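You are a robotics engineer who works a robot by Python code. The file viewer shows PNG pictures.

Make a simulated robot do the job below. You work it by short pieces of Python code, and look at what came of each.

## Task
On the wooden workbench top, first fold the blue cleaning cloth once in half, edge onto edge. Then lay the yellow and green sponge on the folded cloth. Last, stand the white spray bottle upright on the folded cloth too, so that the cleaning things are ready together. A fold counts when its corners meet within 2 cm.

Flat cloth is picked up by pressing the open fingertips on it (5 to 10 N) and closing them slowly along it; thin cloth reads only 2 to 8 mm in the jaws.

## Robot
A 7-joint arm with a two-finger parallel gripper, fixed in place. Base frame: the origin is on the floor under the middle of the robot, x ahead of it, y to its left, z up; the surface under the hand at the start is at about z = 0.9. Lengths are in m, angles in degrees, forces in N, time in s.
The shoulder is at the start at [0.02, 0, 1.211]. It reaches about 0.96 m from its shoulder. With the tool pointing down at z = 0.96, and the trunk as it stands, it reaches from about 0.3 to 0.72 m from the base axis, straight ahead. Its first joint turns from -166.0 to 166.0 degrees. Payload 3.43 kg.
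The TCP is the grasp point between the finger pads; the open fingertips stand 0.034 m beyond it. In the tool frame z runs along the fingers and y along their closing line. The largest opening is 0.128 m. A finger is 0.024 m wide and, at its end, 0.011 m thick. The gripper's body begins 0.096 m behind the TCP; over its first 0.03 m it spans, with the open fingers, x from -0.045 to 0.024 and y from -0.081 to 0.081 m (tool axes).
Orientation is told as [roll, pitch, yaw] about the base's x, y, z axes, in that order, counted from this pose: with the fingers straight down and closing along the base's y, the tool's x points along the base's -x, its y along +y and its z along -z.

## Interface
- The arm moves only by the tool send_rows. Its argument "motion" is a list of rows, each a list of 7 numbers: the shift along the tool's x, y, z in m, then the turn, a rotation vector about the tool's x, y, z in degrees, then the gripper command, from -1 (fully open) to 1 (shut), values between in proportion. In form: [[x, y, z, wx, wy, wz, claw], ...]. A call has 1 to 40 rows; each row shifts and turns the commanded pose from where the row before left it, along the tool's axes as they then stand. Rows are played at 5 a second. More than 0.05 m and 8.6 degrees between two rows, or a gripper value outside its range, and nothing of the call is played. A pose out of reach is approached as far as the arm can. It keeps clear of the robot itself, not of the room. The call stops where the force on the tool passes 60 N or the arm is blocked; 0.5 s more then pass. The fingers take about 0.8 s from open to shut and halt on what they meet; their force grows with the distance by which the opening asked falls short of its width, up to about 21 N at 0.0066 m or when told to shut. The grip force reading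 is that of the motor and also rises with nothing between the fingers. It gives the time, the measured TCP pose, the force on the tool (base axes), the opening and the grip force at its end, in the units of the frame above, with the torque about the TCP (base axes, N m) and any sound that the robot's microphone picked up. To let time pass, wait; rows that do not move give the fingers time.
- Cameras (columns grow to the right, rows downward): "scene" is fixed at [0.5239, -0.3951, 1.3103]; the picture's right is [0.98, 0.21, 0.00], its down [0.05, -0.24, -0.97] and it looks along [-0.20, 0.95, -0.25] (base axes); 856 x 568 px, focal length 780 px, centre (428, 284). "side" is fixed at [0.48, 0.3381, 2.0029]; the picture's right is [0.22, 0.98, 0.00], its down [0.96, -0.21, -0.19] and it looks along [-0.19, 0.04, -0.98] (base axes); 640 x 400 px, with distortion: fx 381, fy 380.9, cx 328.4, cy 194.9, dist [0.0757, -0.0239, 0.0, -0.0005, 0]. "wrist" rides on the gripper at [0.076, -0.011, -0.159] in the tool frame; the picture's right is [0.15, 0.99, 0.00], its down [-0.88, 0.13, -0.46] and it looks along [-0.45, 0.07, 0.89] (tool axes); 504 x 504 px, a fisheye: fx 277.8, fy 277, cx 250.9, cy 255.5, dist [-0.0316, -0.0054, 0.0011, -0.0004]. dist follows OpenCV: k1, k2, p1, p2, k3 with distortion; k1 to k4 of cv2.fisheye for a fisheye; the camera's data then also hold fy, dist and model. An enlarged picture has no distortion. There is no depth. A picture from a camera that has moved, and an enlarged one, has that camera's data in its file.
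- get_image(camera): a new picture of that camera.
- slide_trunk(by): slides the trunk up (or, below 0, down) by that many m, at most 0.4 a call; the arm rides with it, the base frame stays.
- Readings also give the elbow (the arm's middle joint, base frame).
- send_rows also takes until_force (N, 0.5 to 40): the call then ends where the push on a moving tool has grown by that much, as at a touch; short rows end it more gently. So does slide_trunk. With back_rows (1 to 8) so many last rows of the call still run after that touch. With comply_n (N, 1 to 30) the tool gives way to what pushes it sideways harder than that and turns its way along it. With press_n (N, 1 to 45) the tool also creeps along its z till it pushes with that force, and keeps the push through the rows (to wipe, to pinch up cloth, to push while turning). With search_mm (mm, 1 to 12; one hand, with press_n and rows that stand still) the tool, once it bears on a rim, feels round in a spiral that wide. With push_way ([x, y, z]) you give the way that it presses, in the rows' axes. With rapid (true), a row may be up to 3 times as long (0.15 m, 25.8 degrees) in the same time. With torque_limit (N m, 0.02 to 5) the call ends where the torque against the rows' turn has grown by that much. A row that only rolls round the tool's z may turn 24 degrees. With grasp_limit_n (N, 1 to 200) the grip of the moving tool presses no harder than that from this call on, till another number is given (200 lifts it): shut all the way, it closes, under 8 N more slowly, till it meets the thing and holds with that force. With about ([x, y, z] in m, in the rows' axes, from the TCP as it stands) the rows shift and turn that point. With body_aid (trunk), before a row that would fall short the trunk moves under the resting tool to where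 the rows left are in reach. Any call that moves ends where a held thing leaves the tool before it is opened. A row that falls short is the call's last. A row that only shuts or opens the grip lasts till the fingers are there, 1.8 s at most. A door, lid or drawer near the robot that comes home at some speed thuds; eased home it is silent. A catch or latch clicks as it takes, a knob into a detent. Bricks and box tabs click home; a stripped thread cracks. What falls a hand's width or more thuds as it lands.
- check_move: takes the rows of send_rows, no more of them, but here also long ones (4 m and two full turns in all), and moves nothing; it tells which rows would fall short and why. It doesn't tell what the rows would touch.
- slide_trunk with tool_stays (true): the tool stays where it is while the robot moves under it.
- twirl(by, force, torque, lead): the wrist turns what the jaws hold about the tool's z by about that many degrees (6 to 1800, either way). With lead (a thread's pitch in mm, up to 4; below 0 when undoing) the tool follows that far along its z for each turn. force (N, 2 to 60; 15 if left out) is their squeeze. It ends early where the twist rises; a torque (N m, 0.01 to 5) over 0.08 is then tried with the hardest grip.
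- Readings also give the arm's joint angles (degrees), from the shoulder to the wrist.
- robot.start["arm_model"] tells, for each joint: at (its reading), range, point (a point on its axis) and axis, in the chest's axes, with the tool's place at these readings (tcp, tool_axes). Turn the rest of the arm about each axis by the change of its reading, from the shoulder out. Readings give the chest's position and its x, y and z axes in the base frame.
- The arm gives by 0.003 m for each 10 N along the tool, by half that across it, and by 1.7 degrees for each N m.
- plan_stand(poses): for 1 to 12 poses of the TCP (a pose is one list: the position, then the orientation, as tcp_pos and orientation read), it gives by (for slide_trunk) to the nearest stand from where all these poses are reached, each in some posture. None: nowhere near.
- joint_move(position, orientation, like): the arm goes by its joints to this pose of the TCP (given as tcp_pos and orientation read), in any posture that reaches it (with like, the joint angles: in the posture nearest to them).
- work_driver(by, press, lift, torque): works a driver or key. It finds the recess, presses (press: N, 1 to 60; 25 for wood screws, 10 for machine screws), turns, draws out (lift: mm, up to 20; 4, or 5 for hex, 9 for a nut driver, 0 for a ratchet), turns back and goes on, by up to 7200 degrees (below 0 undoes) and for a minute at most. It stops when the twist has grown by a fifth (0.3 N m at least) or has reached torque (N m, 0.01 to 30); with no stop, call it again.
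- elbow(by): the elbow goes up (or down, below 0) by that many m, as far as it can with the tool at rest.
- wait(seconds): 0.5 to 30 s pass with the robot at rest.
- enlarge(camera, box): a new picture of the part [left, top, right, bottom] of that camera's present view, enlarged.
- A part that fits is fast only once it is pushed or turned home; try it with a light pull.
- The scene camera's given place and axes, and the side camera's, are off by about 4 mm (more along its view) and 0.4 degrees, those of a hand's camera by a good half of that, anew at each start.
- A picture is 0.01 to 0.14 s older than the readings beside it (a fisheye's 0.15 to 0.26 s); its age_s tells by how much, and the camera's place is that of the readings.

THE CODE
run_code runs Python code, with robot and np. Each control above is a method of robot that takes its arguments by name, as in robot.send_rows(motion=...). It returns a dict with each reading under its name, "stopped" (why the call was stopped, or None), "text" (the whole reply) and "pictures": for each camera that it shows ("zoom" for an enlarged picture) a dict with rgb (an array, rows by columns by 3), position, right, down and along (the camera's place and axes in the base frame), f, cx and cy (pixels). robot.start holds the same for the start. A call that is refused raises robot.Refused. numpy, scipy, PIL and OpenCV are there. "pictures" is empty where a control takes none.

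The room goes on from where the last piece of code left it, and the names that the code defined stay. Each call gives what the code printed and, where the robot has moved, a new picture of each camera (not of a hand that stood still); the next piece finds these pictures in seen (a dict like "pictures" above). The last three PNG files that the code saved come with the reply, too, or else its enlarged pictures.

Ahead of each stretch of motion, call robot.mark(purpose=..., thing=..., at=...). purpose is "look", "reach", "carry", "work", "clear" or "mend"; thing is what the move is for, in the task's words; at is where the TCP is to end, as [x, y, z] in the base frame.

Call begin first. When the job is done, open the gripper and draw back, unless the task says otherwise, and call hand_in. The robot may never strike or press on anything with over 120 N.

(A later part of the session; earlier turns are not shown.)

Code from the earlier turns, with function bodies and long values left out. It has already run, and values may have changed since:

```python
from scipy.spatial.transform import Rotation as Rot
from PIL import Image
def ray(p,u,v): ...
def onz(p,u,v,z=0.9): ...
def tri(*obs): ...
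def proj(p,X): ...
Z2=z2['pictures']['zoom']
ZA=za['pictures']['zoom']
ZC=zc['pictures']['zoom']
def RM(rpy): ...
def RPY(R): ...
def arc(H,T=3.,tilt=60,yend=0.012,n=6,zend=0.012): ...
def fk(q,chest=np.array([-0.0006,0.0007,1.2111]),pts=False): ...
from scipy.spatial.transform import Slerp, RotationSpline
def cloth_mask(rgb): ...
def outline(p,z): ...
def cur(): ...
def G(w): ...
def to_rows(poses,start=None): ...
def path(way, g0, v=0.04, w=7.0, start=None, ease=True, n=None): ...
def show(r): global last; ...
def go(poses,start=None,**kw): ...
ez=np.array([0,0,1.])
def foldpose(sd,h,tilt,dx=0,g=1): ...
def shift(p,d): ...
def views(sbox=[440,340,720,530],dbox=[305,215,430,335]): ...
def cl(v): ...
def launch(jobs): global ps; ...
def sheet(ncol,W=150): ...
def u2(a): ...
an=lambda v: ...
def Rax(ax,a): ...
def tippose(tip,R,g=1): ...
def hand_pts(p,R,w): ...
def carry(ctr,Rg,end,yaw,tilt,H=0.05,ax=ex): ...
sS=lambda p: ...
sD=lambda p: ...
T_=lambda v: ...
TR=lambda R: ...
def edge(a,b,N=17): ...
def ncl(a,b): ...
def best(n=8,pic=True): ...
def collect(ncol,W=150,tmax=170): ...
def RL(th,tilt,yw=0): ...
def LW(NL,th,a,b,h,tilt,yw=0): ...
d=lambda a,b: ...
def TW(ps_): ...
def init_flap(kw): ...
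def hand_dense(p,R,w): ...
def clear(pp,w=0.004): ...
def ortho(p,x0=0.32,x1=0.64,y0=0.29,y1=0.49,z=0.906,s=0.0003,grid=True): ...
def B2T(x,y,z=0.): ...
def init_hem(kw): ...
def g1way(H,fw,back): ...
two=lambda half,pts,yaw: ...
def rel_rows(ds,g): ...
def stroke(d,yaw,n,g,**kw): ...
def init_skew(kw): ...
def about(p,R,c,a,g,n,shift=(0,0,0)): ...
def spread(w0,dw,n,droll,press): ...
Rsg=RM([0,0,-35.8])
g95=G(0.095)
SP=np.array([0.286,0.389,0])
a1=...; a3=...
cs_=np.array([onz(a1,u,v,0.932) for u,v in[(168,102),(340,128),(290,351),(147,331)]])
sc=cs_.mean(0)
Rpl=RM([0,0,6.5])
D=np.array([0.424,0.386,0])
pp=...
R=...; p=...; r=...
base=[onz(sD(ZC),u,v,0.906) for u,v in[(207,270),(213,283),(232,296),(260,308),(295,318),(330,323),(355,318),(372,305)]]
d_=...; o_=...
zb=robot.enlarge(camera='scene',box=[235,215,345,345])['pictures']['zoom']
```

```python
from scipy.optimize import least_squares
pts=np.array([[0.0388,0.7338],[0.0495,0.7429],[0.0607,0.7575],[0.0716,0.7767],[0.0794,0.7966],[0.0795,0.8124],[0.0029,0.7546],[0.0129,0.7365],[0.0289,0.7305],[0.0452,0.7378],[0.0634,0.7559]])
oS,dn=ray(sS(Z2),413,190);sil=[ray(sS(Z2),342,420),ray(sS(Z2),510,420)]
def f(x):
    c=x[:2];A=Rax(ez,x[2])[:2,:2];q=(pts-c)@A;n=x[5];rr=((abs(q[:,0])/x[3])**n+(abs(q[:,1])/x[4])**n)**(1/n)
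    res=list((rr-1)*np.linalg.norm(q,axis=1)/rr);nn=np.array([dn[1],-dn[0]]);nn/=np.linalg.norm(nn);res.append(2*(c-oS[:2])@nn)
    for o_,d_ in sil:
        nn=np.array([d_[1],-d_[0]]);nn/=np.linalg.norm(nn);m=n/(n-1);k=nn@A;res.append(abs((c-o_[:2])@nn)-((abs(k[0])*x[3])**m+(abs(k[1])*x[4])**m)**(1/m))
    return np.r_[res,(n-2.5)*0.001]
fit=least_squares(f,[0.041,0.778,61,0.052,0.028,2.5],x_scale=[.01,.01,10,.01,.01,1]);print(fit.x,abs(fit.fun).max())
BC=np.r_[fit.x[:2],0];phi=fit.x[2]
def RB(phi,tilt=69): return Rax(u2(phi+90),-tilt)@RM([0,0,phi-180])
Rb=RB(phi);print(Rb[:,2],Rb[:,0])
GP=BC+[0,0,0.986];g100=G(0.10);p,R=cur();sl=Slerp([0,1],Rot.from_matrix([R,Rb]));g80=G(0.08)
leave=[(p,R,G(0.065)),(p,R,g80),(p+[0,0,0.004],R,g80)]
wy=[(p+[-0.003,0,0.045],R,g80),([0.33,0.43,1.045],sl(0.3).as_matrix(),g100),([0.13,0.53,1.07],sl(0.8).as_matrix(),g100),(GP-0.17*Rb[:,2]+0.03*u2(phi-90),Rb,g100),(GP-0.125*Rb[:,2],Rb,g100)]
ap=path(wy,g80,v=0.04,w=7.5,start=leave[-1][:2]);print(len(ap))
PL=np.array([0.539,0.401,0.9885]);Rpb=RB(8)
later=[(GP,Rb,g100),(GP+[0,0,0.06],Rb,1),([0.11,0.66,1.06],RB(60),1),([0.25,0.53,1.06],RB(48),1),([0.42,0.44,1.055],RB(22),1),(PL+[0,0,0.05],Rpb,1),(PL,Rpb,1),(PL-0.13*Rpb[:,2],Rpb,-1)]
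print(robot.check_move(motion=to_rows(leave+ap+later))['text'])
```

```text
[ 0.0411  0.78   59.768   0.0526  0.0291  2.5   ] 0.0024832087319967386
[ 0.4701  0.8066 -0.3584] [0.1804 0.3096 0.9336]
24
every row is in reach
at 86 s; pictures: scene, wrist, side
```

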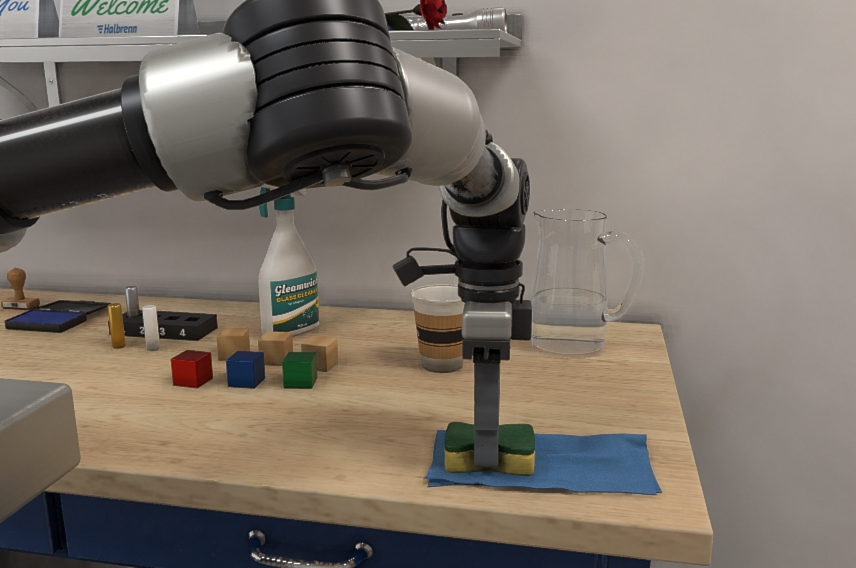

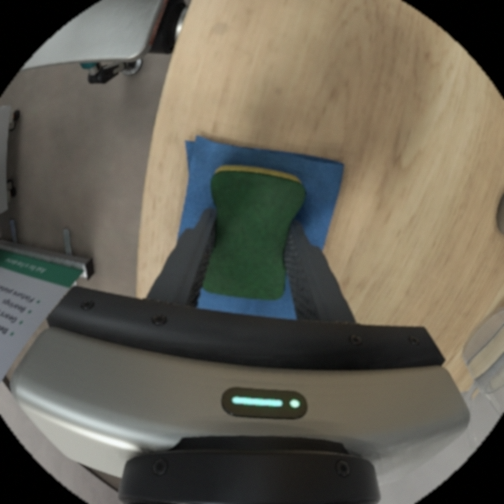

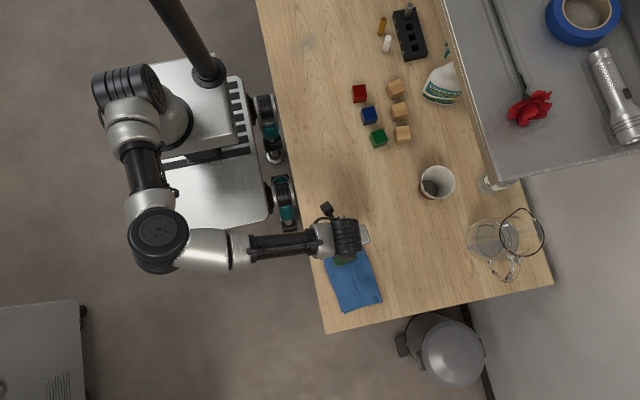

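```python
print(cur())
for p in leave+ap: print(np.round(p[0],4), np.round(RPY(p[1]),1), round(p[2],2))
from PIL import Image
for c in ('scene','side','wrist'):
    r=robot.get_image(camera=c)
    Image.fromarray(r['pictures'][c]['rgb']).save(f'/tmp/{c}_now.png')
```

```text
(array([0.4252, 0.3857, 0.9478]), array([[-0.9945, -0.1045,  0.0052],
       [-0.1045,  0.9945,  0.0005],
       [-0.0052,  0.    , -1.    ]]))
[0.4252 0.3857 0.9478] [ 0.  -0.3  6. ] -0.02
[0.4252 0.3857 0.9478] [ 0.  -0.3  6. ] -0.25
[0.4252 0.3857 0.9518] [ 0.  -0.3  6. ] -0.25
[0.4248 0.3857 0.9648] [ 0.  -0.3  6. ] -0.25
[0.4226 0.3857 0.9906] [ 0.  -0.3  6. ] -0.25
[0.4149 0.3879 1.0076] [3.7 1.8 0.6] -0.3
[0.4012 0.3941 1.0199] [ 7.3  4.4 -5. ] -0.36
[0.3833 0.403  1.0293] [ 10.8   7.3 -10.4] -0.41
[0.3631 0.4133 1.0365] [ 13.9  10.5 -15.7] -0.47
[0.3426 0.4237 1.042 ] [ 16.8  14.  -20.9] -0.53
[0.3236 0.4331 1.0465] [ 19.3  17.7 -25.9] -0.56
[0.305  0.442  1.0507] [ 21.6  21.6 -31. ] -0.56
[0.2858 0.451  1.0547] [ 23.6  25.7 -35.9] -0.56
[0.2662 0.4602 1.0583] [ 25.2  29.9 -41. ] -0.56
[0.2458 0.4698 1.0616] [ 26.4  34.3 -46.1] -0.56
[0.2247 0.48   1.0645] [ 27.2  38.7 -51.4] -0.56
[0.2026 0.491  1.0668] [ 27.6  43.2 -56.9] -0.56
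[0.1795 0.5029 1.0685] [ 27.2  47.6 -62.9] -0.56
[0.1553 0.5159 1.0696] [ 26.1  52.1 -69.6] -0.56
[0.1297 0.5302 1.07  ] [ 24.   56.4 -77.1] -0.56
[0.095  0.5474 1.0682] [ 21.1  59.9 -84.6] -0.56
[0.06   0.5642 1.0645] [ 17.6  62.7 -91.8] -0.56
[0.0265 0.5833 1.0594] [  13.    65.2 -100. ] -0.56
[-0.0028  0.6078  1.0524] [   6.2   67.6 -111. ] -0.56
[-0.0151  0.6422  1.0427] [   0.    69.  -120.2] -0.56
[-0.0173  0.6668  1.0348] [   0.    69.  -120.2] -0.56
[-0.0176  0.6791  1.0308] [   0.    69.  -120.2] -0.56
at 86 s; pictures: scene_now.png, side_now.png, wrist_now.png
```

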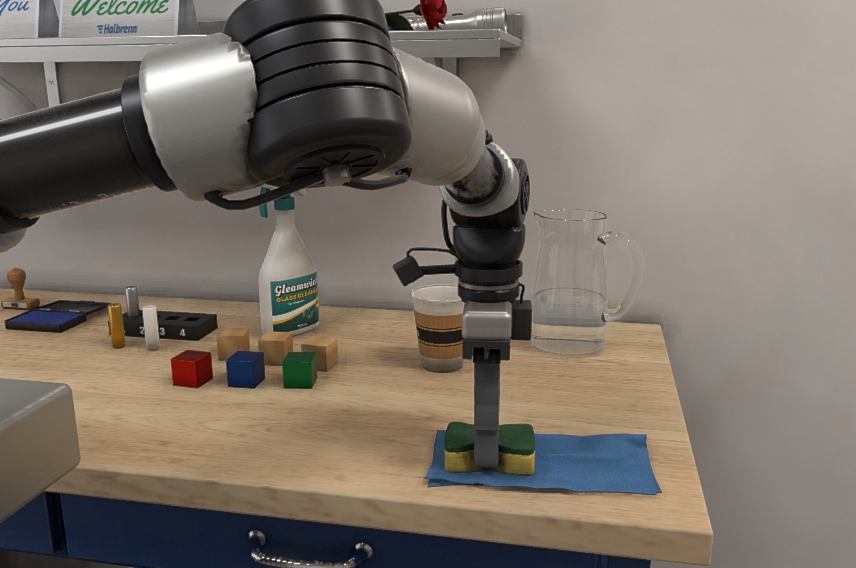

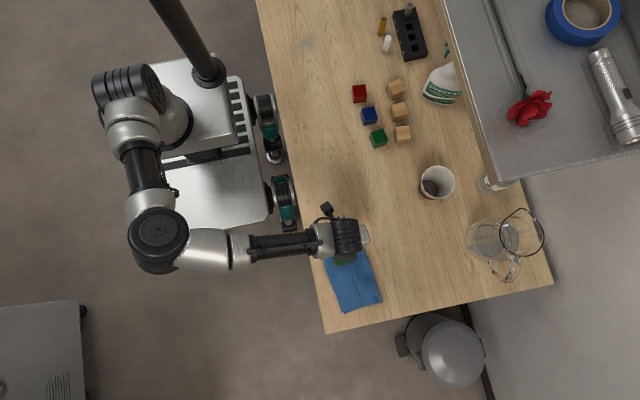

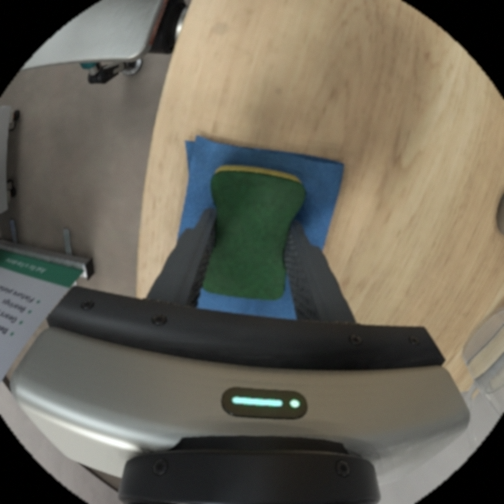

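```python
print(robot.check_move(motion=to_rows(leave+ap))['text'])
robot.mark(purpose='clear',thing='yellow and green sponge',at=[float(v) for v in ap[1][0]])
r=go(leave+ap[:2],grasp_limit_n=200)
if not r['stopped']:
    robot.mark(purpose='reach',thing='white spray bottle',at=[float(v) for v in GP])
    r=go(ap[2:17],start=(ap[1][0],ap[1][1]))
```

```text
every row is in reach
{'stopped': None, 'clock': 87.5, 'tcp_pos': [0.4211, 0.3854, 0.9926], 'orientation': [0.0, -0.3, 6.0], 'force': [0.1, 0.7, -0.1], 'torque': [0.0, 0.03, -0.04], 'width': 0.0799, 'grip_force': 0.1, 'joint angles': [-2.5, 69.4, 72.6, 89.2, 111.3, -74.0, -100.4], 'elbow': [0.3602, 0.0501, 1.3285], 'chest position': [-0.0001, 0.0001, 1.2097]}
{'stopped': None, 'clock': 91.1, 'tcp_pos': [0.1274, 0.526, 1.074], 'orientation': [23.5, 56.7, -77.4], 'force': [0.1, -0.6, 0.0], 'torque': [0.02, -0.04, 0.0], 'width': 0.1, 'grip_force': 0.0, 'joint angles': [-14.1, 79.8, 83.0, 138.2, 29.8, -72.2, 79.4], 'elbow': [0.3571, 0.1226, 1.2707], 'chest position': [-0.0006, -0.0002, 1.2138]}
at 91 s; pictures: scene, wrist, side
```

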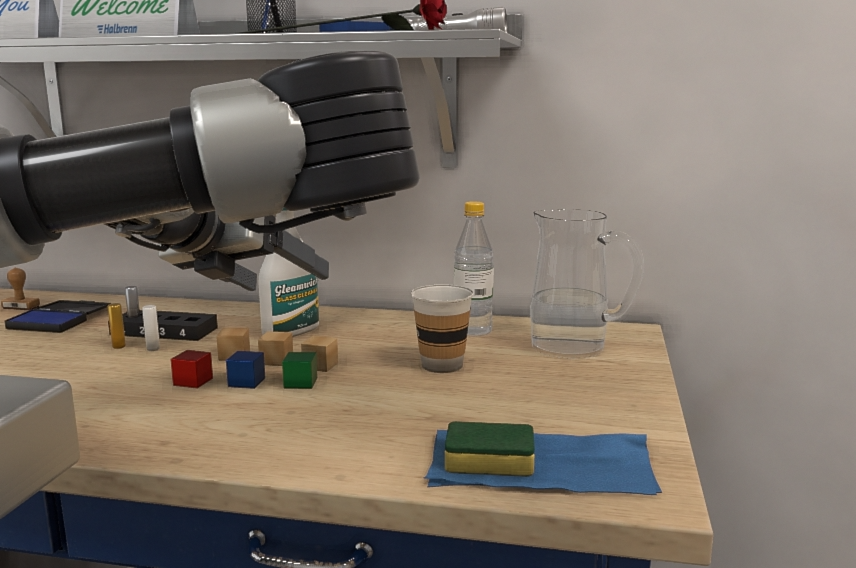

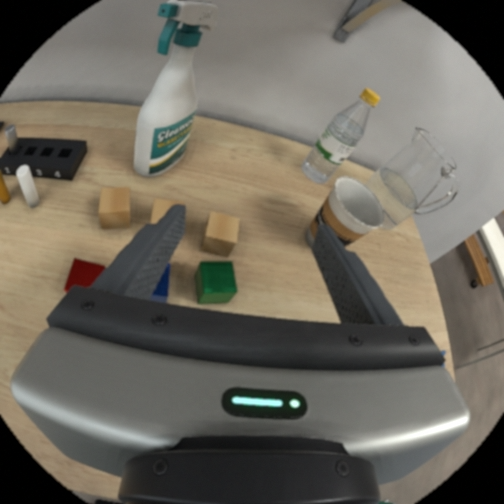

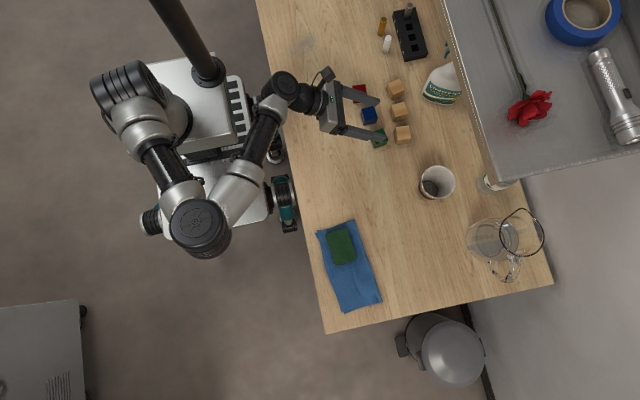

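```python
import cv2
def bottle_overlay(pic,C,ph,name,a=0.0525,b=0.029,zs=(0.9,0.95,1.0)):
    im=pic['rgb'].copy()
    for z in zs:
        pts=[proj(pic,np.array([C[0],C[1],z])+a*np.cos(t)*u2(ph)+b*np.sin(t)*u2(ph+90)) for t in np.linspace(0,2*np.pi,40)]
        cv2.polylines(im,[np.int32(np.round(np.array(pts)*16))],True,(255,0,0),1,cv2.LINE_AA,4)
    pts=[proj(pic,np.array([C[0],C[1],z])) for z in (0.9,1.0,1.085,1.17)]
    for q in pts: cv2.circle(im,(int(q[0]),int(q[1])),3,(255,255,0),-1)
    Image.fromarray(im).save(name)
z1=robot.enlarge(camera='wrist',box=[80,0,280,200])['pictures']['zoom']
bottle_overlay(z1,BC,phi,'/tmp/b1.png')
print(robot.check_move(motion=to_rows(ap[17:],(ap[16][0],ap[16][1])))['text'])
```

```text
Traceback (most recent call last):
  File "code103", line 12, in <module>
    bottle_overlay(z1,BC,phi,'/tmp/b1.png')
    ~~~~~~~~~~~~~~^^^^^^^^^^^^^^^^^^^^^^^^^
  File "code103", line 9, in bottle_overlay
    for q in pts: cv2.circle(im,(int(q[0]),int(q[1])),3,(255,255,0),-1)
                                 ~~~^^^^^^
TypeError: only length-1 arrays can be converted to Python scalars
at 91 s; pictures: 206_zoom.png
```

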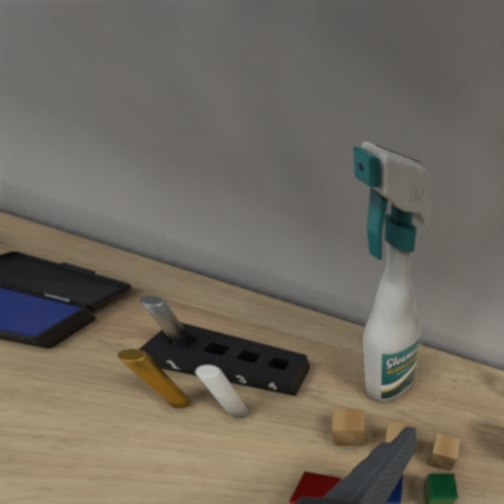

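```python
def bottle_overlay(pic,C,ph,name,a=0.0525,b=0.029,zs=(0.9,0.95,1.0),k=2,dz=0):
    im=cv2.resize(pic['rgb'],None,fx=k,fy=k,interpolation=cv2.INTER_CUBIC)
    for z in zs:
        pts=np.array([np.ravel(proj(pic,np.array([C[0],C[1],z+dz])+a*np.cos(t)*u2(ph)+b*np.sin(t)*u2(ph+90))) for t in np.linspace(0,2*np.pi,40)])
        cv2.polylines(im,[np.int32(np.round((pts*k+(k-1)/2)*16))],True,(255,0,0),1,cv2.LINE_AA,4)
    for z in (0.9,1.0,1.085,1.17):
        q=np.ravel(proj(pic,np.array([C[0],C[1],z+dz])))*k
        cv2.circle(im,(int(q[0]),int(q[1])),3,(255,255,0),-1)
    Image.fromarray(im).save(name)
bottle_overlay(z1,BC,phi,'/tmp/b1.png')
print({k:v for k,v in z1.items() if k!='rgb'})
print(robot.check_move(motion=to_rows(ap[17:],(ap[16][0],ap[16][1])))['text'])
```

```text
{'position': array([0.0714, 0.4346, 1.2143]), 'right': array([ 0.9394, -0.0457,  0.3398]), 'down': array([ 0.1301, -0.8694, -0.4767]), 'along': array([ 0.3172,  0.492 , -0.8108]), 'f': 218.6, 'cx': 468.5, 'cy': 468.5, 'age_s': 0.191}
every row is in reach
at 91 s; pictures: scene, wrist, side, b1.png
```

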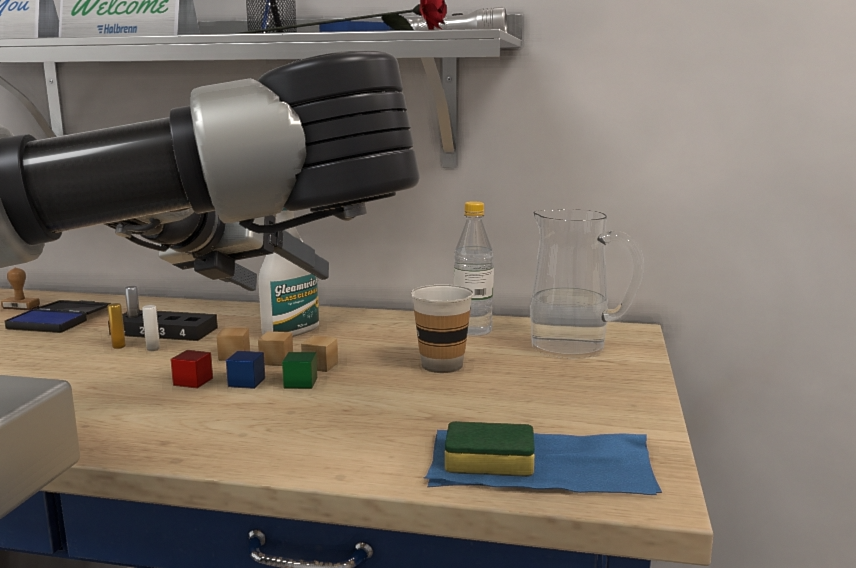

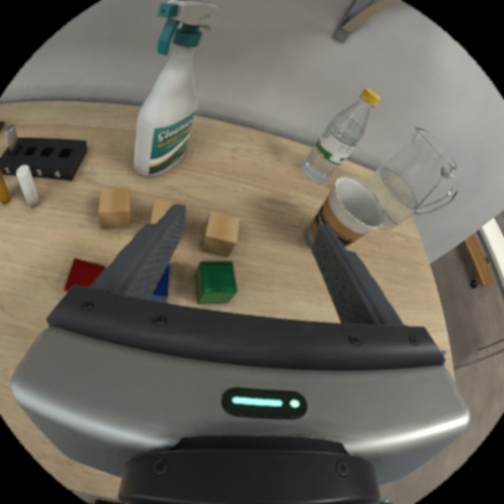

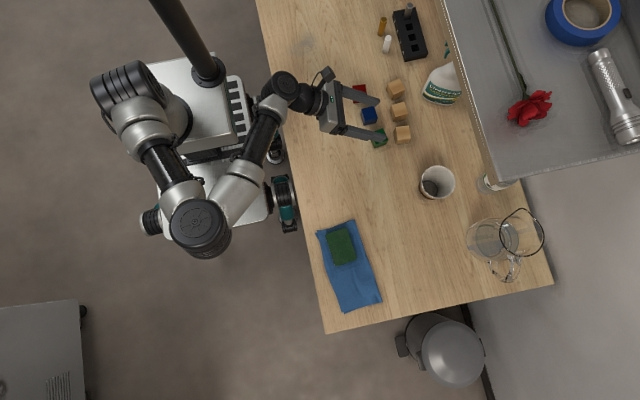

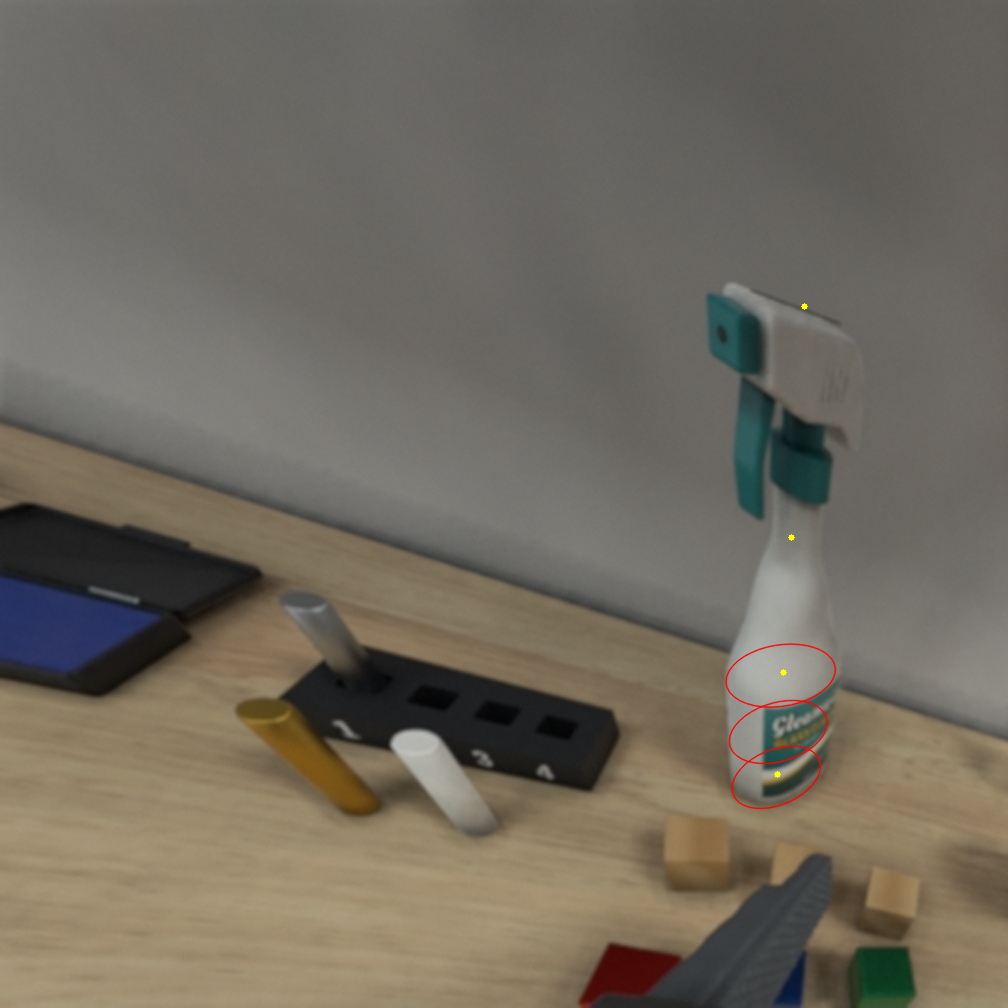

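```python
wA=seen['wrist']
r=go(ap[17:],start=(ap[16][0],ap[16][1]))
wB=robot.get_image(camera='wrist')['pictures']['wrist']
bottle_overlay(wB,BC,phi,'/tmp/b2.png')
```

```text
{'stopped': None, 'clock': 93.0, 'tcp_pos': [-0.0203, 0.6762, 1.0313], 'orientation': [-0.6, 68.9, -120.8], 'force': [0.4, -0.4, 0.2], 'torque': [0.0, -0.03, -0.01], 'width': 0.1, 'grip_force': 0.0, 'joint angles': [-59.0, 92.9, 78.9, 100.8, 17.8, -96.0, 103.8], 'elbow': [0.1745, 0.3269, 1.1904], 'chest position': [-0.0005, -0.0002, 1.2137]}
at 93 s; pictures: scene, wrist, side, b2.png
```

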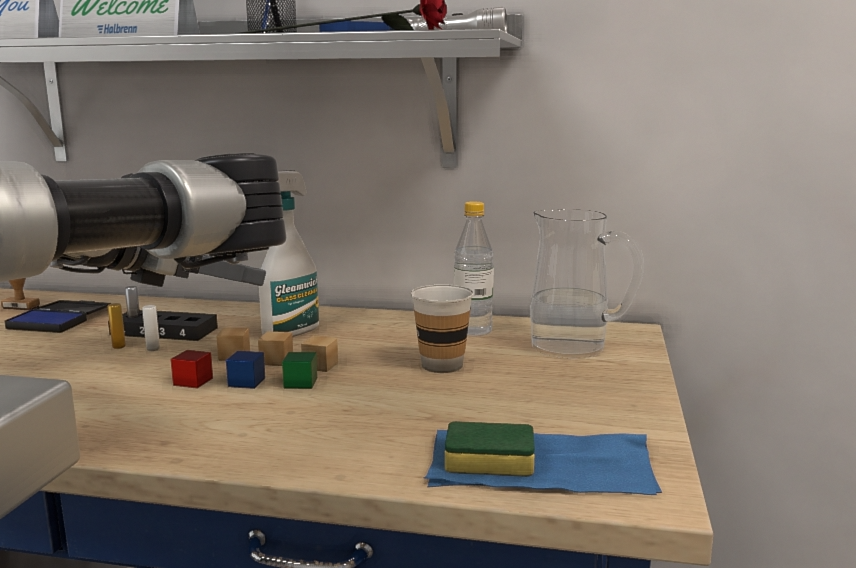

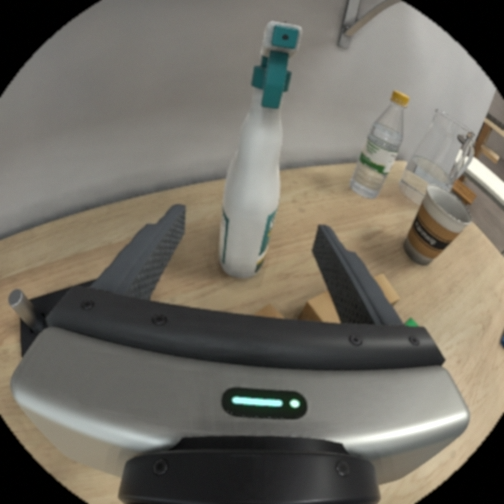

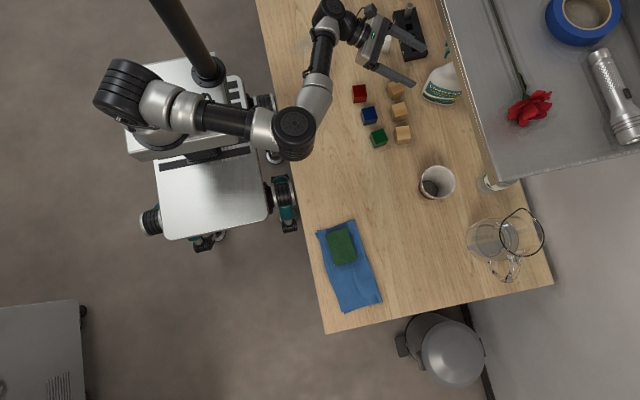

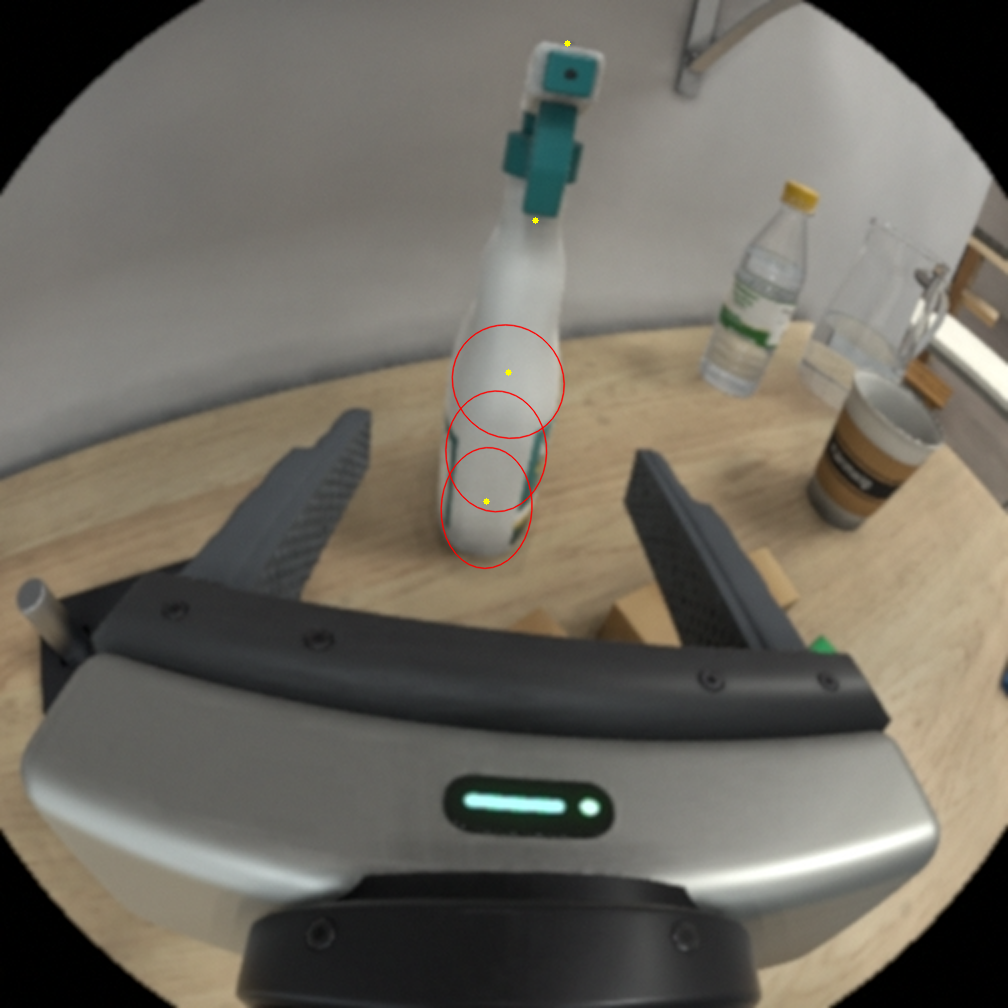

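```python
noz=tri((z1,360.3,166.7),(wB,284.8,36.8));print('nozzle',noz)
z2=robot.enlarge(camera='wrist',box=[200,20,320,290])['pictures']['zoom']
print({k:v for k,v in z2.items() if k!='rgb'},z2['rgb'].shape)
bottle_overlay(z2,BC,phi,'/tmp/b3.png')
print(GP,Rb, cur())
```

```text
nozzle (array([0.0142, 0.7344, 1.1577]), [0.00048564022553234537, 0.000485640225532143])
{'position': array([-0.0904,  0.5771,  1.1607]), 'right': array([ 0.8827, -0.451 ,  0.1324]), 'down': array([-0.2622, -0.7064, -0.6574]), 'along': array([ 0.39  ,  0.5456, -0.7418]), 'f': 368.0, 'cx': 233.3, 'cy': 456.7, 'age_s': 0.182} (504, 504, 3)
[0.0411 0.78   0.986 ] [[ 0.1804  0.864   0.4701]
 [ 0.3096 -0.5035  0.8066]
 [ 0.9336  0.     -0.3584]] (array([-0.0203,  0.6762,  1.0313]), array([[ 0.1843,  0.8639,  0.4687],
       [ 0.3092, -0.5036,  0.8067],
       [ 0.933 , -0.0038, -0.36  ]]))
at 93 s; pictures: b3.png
```

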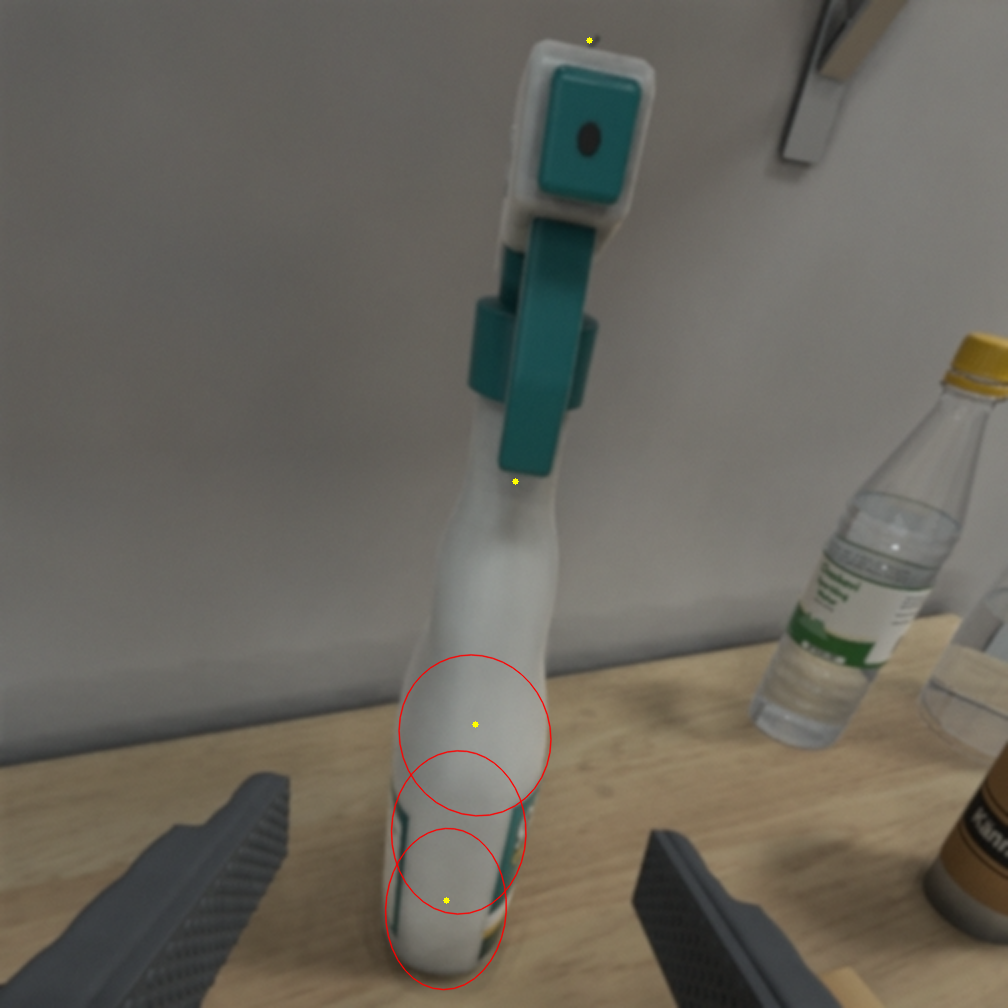

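```python
st=(ap[-1][0],ap[-1][1])
inn=path([(GP-0.04*Rb[:,2],Rb,g100),(GP,Rb,G(0.085))],g100,v=0.025,start=st)
cl=[(GP,Rb,G(w)) for w in (0.074,0.066,0.060,0.054)]+[(GP,Rb,1.0)]*2
print(len(inn))
r=go(inn+cl,start=st)
print(r['text'])
```

```text
8
{'stopped': None, 'clock': 96.8, 'tcp_pos': [0.0404, 0.776, 0.9883], 'orientation': [0.0, 68.8, -119.9], 'force': [-0.3, -0.6, 0.7], 'torque': [-0.01, -0.02, -0.02], 'width': 0.0561, 'grip_force': 21.0, 'joint angles': [-61.3, 96.0, 76.7, 78.0, 15.5, -76.1, 100.1], 'elbow': [0.1632, 0.3302, 1.1663], 'chest position': [-0.0004, -0.0005, 1.2111]}
clock: 96.8
tcp_pos: [0.0404, 0.776, 0.9883]
orientation: [0.0, 68.8, -119.9]
force: [-0.3, -0.6, 0.7]
mean force: [-0.17, 0.22, -0.14]
torque: [-0.01, -0.02, -0.02]
width: 0.0561
grip_force: 21.0
joint angles: [-61.3, 96.0, 76.7, 78.0, 15.5, -76.1, 100.1]
elbow: [0.1632, 0.3302, 1.1663]
joints allow a turn about the tool's z of: [90.0, -320.0]
trunk travel left (down, up): [-0.275, 0.049]
chest position: [-0.0004, -0.0005, 1.2111]
chest axes: [[1.0, 0.0, 0.0], [0.0, 1.0, 0.0], [0.0, 0.0, 1.0]]
at 97 s; pictures: scene, wrist, side
```

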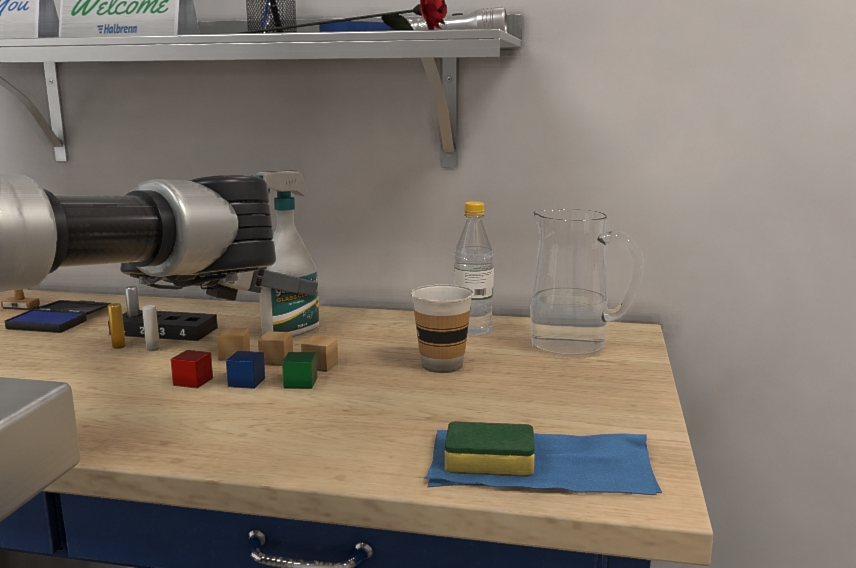

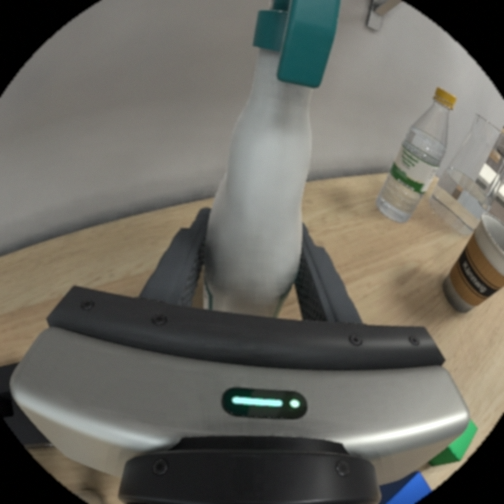

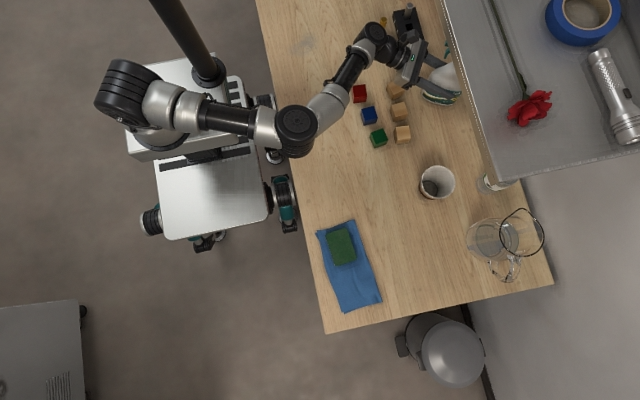

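```python
wG=seen['wrist']; pG,RG=cur()
robot.mark(purpose='carry',thing='white spray bottle',at=[float(v) for v in PL])
st=(GP,Rb)
lift=[(GP+np.array([0,0,z]),Rb,1.0) for z in (0.004,0.012,0.025,0.042,0.057,0.066)]
r=go(lift,start=st)
wL=robot.get_image(camera='wrist')['pictures']['wrist']
Image.fromarray(np.hstack([wG['rgb'],wL['rgb']])).save('/tmp/cmp.png')
```

```text
{'stopped': None, 'clock': 98.5, 'tcp_pos': [0.0376, 0.7791, 1.0529], 'orientation': [0.0, 68.7, -119.9], 'force': [0.8, 0.3, -7.4], 'torque': [-0.02, 0.02, 0.02], 'width': 0.0561, 'grip_force': 20.5, 'joint angles': [-60.3, 90.5, 80.3, 80.8, 21.0, -78.1, 95.8], 'elbow': [0.1684, 0.3283, 1.2017], 'chest position': [0.0006, 0.0006, 1.2111]}
at 99 s; pictures: scene, wrist, side, cmp.png
```

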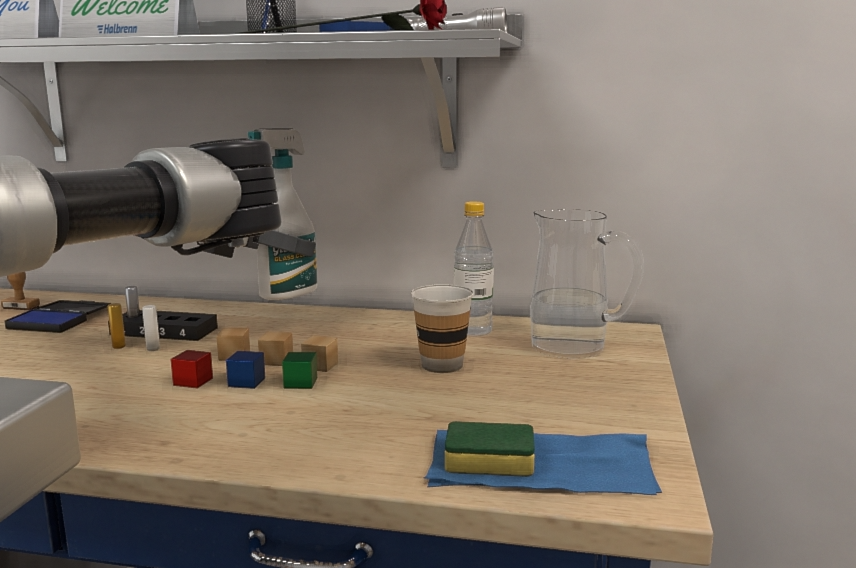

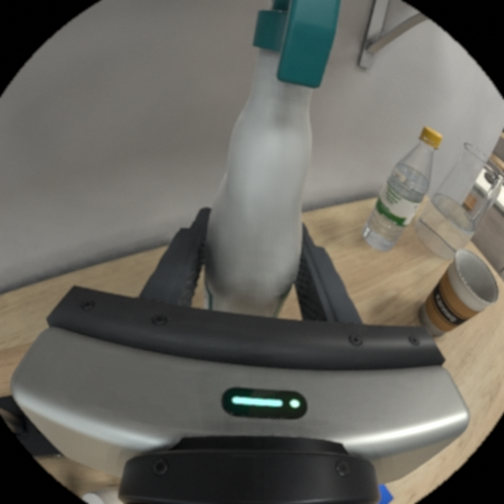

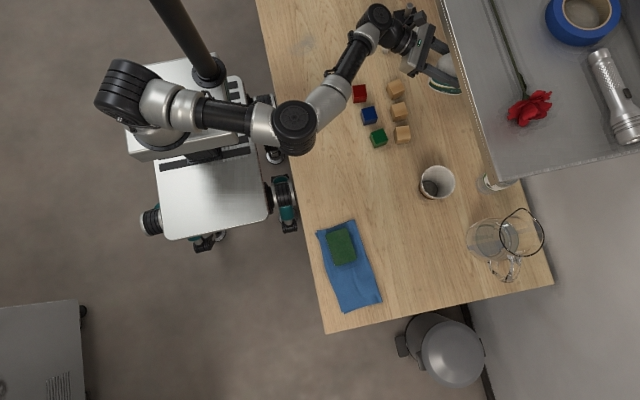

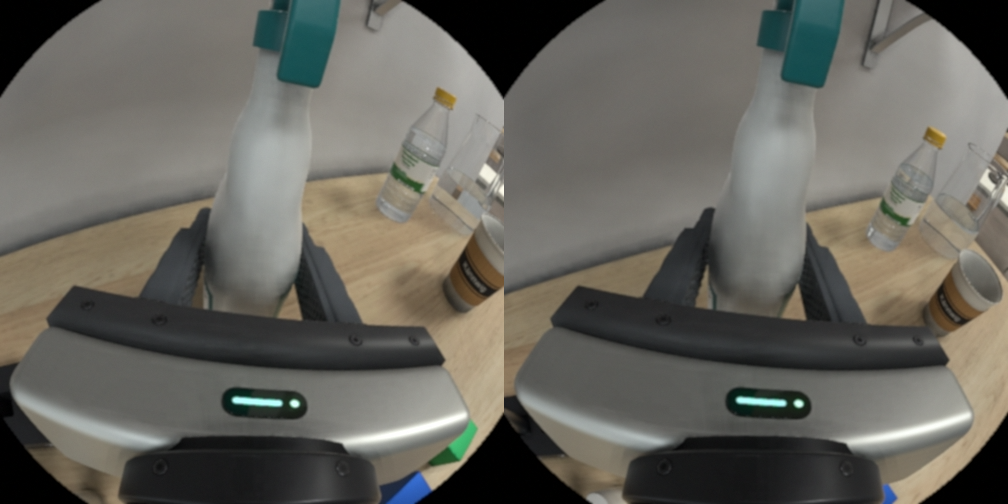

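```python
zs,zd=views([400,380,690,530],[300,205,410,325])
zs2,zd2=sS(zs),sD(zd)
def outline(pic,name,C,ph):
    im=pic['rgb'].copy()
    pts=np.array([np.ravel(proj(pic,np.array([C[0],C[1],0.904])+0.05*np.cos(t)*u2(ph)+0.028*np.sin(t)*u2(ph+90))) for t in np.linspace(0,2*np.pi,40)])
    cv2.polylines(im,[np.int32(np.round(pts*16))],True,(255,0,0),1,cv2.LINE_AA,4)
    Image.fromarray(im).save(name)
outline(zs2,'/tmp/o1.png',(0.540,0.401),7);outline(zd2,'/tmp/o2.png',(0.540,0.401),7)
Rpb=RB(7); PL=np.array([0.540,0.401,0.9905])-0.004*u2(7)
st=(lift[-1][0],Rb)
way=[(np.array([0.10,0.67,1.066]),RB(60),1.0),(np.array([0.245,0.53,1.066]),RB(48),1.0),(np.array([0.42,0.435,1.062]),RB(22),1.0),(PL+np.array([-0.012,0.002,0.058]),RB(8),1.0),(PL+np.array([0,0,0.018]),Rpb,1.0)]
car=path(way,1.0,v=0.03,w=5.0,start=st)
for p in car: print(np.round(p[0],4), np.round(RPY(p[1]),1))
print(len(car),robot.check_move(motion=to_rows(car+[(PL,Rpb,1.0)],st))['text'])
```

```text
[0.0448 0.7709 1.0535] [   0.    69.  -120.2]
[0.0526 0.7529 1.0565] [   0.    69.  -120.2]
[0.0655 0.7265 1.0608] [   0.    69.  -120.1]
[0.0799 0.7008 1.0642] [   0.    69.  -120.1]
[0.0959 0.6758 1.0659] [   0.   69. -120.]
[0.1136 0.652  1.066 ] [   0.    69.  -121.4]
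[0.1328 0.6293 1.066 ] [   0.    69.  -123.2]
[0.1532 0.6077 1.066 ] [   0.    69.  -124.9]
[0.1746 0.5871 1.066 ] [   0.    69.  -126.6]
[0.1969 0.5674 1.066 ] [   0.    69.  -128.4]
[0.22   0.5487 1.066 ] [   0.    69.  -130.1]
[0.2438 0.5309 1.066 ] [   0.    69.  -131.9]
[0.2682 0.514  1.0659] [   0.    69.  -135.7]
[0.2933 0.4981 1.0656] [   0.    69.  -139.6]
[0.319  0.4831 1.0652] [   0.    69.  -143.5]
[0.3451 0.469  1.0645] [   0.    69.  -147.3]
[0.3717 0.4558 1.0638] [   0.    69.  -151.1]
[0.3988 0.4437 1.0628] [   0.   69. -155.]
[0.4264 0.4326 1.0617] [   0.    69.  -158.9]
[0.4543 0.4228 1.0602] [   0.    69.  -162.2]
[0.4826 0.4138 1.0577] [   0.    69.  -165.4]
[0.5108 0.4057 1.0532] [   0.    69.  -169.2]
[0.5303 0.4014 1.0376] [   0.    69.  -172.4]
[0.5348 0.4006 1.0183] [   0.    69.  -172.8]
[0.536  0.4005 1.0085] [   0.   69. -173.]
25 every row is in reach
at 99 s; pictures: scene, wrist, side, o1.png, o2.png
```

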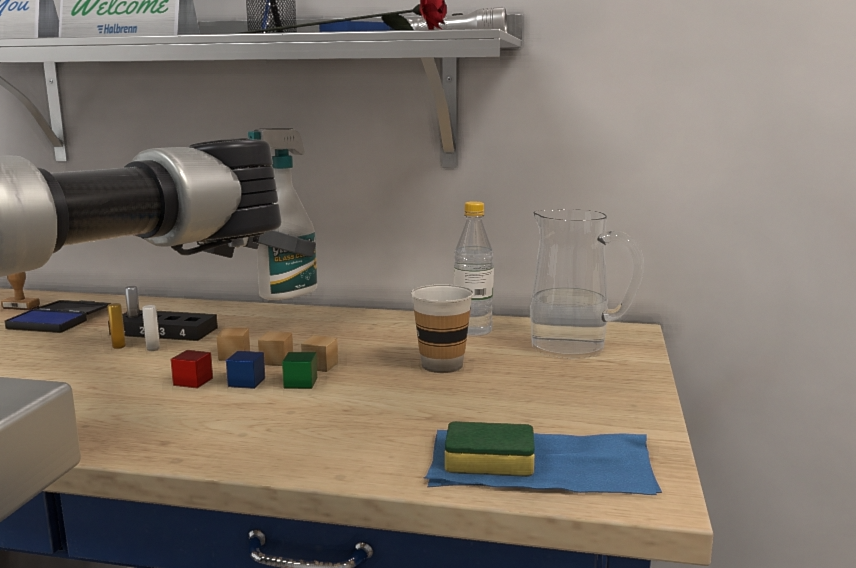

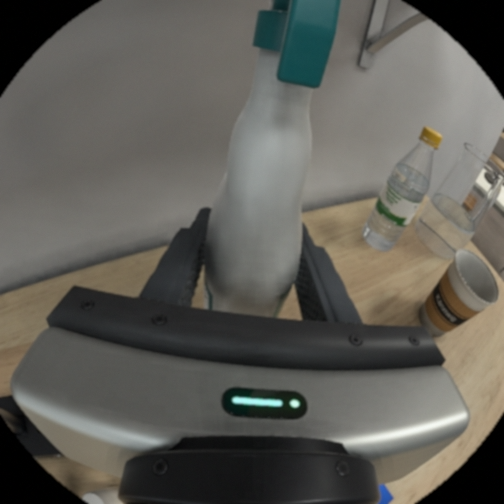

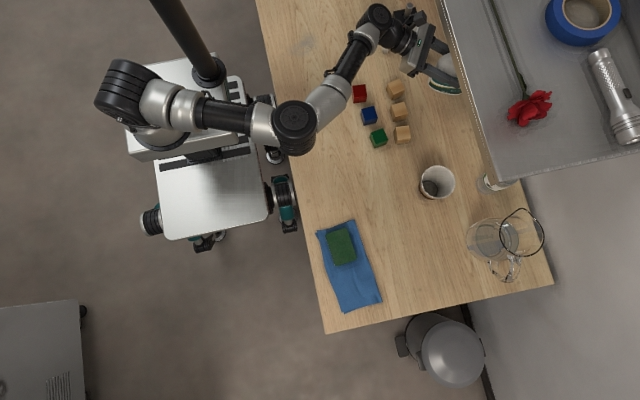

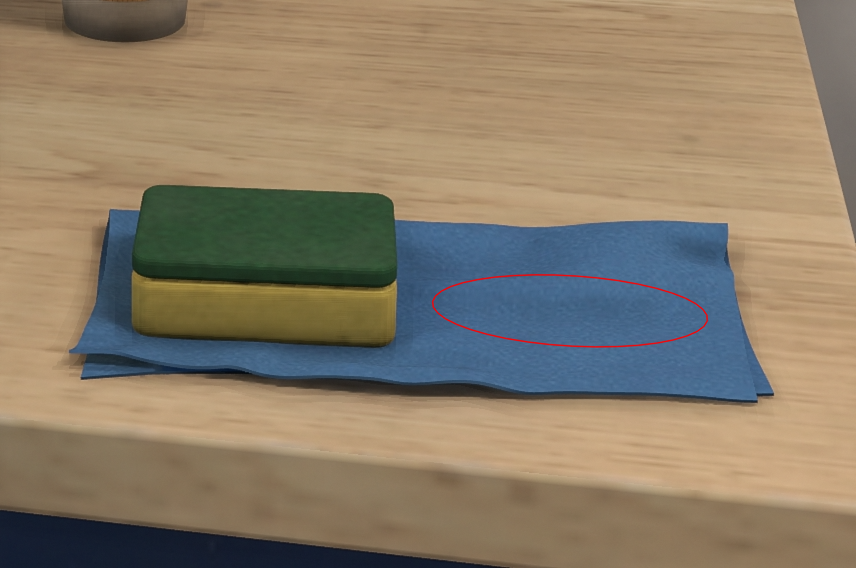

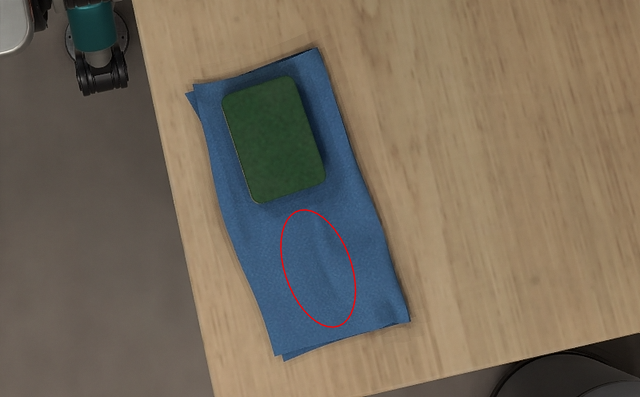

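```python
r=go(car,start=st)
zs,zd=views([400,200,730,530],[290,195,420,335])
```

```text
{'stopped': None, 'clock': 104.7, 'tcp_pos': [0.533, 0.3995, 1.0094], 'orientation': [0.4, 68.6, -172.5], 'force': [-0.2, 0.2, -8.5], 'torque': [-0.03, 0.04, 0.0], 'width': 0.0561, 'grip_force': 21.2, 'joint angles': [-1.0, 91.2, 73.6, 107.3, 17.7, -95.5, 108.6], 'elbow': [0.3768, 0.0389, 1.1998], 'chest position': [0.001, 0.0002, 1.2157]}
at 105 s; pictures: scene, wrist, side, 223_zoom.png, 224_zoom.png
```

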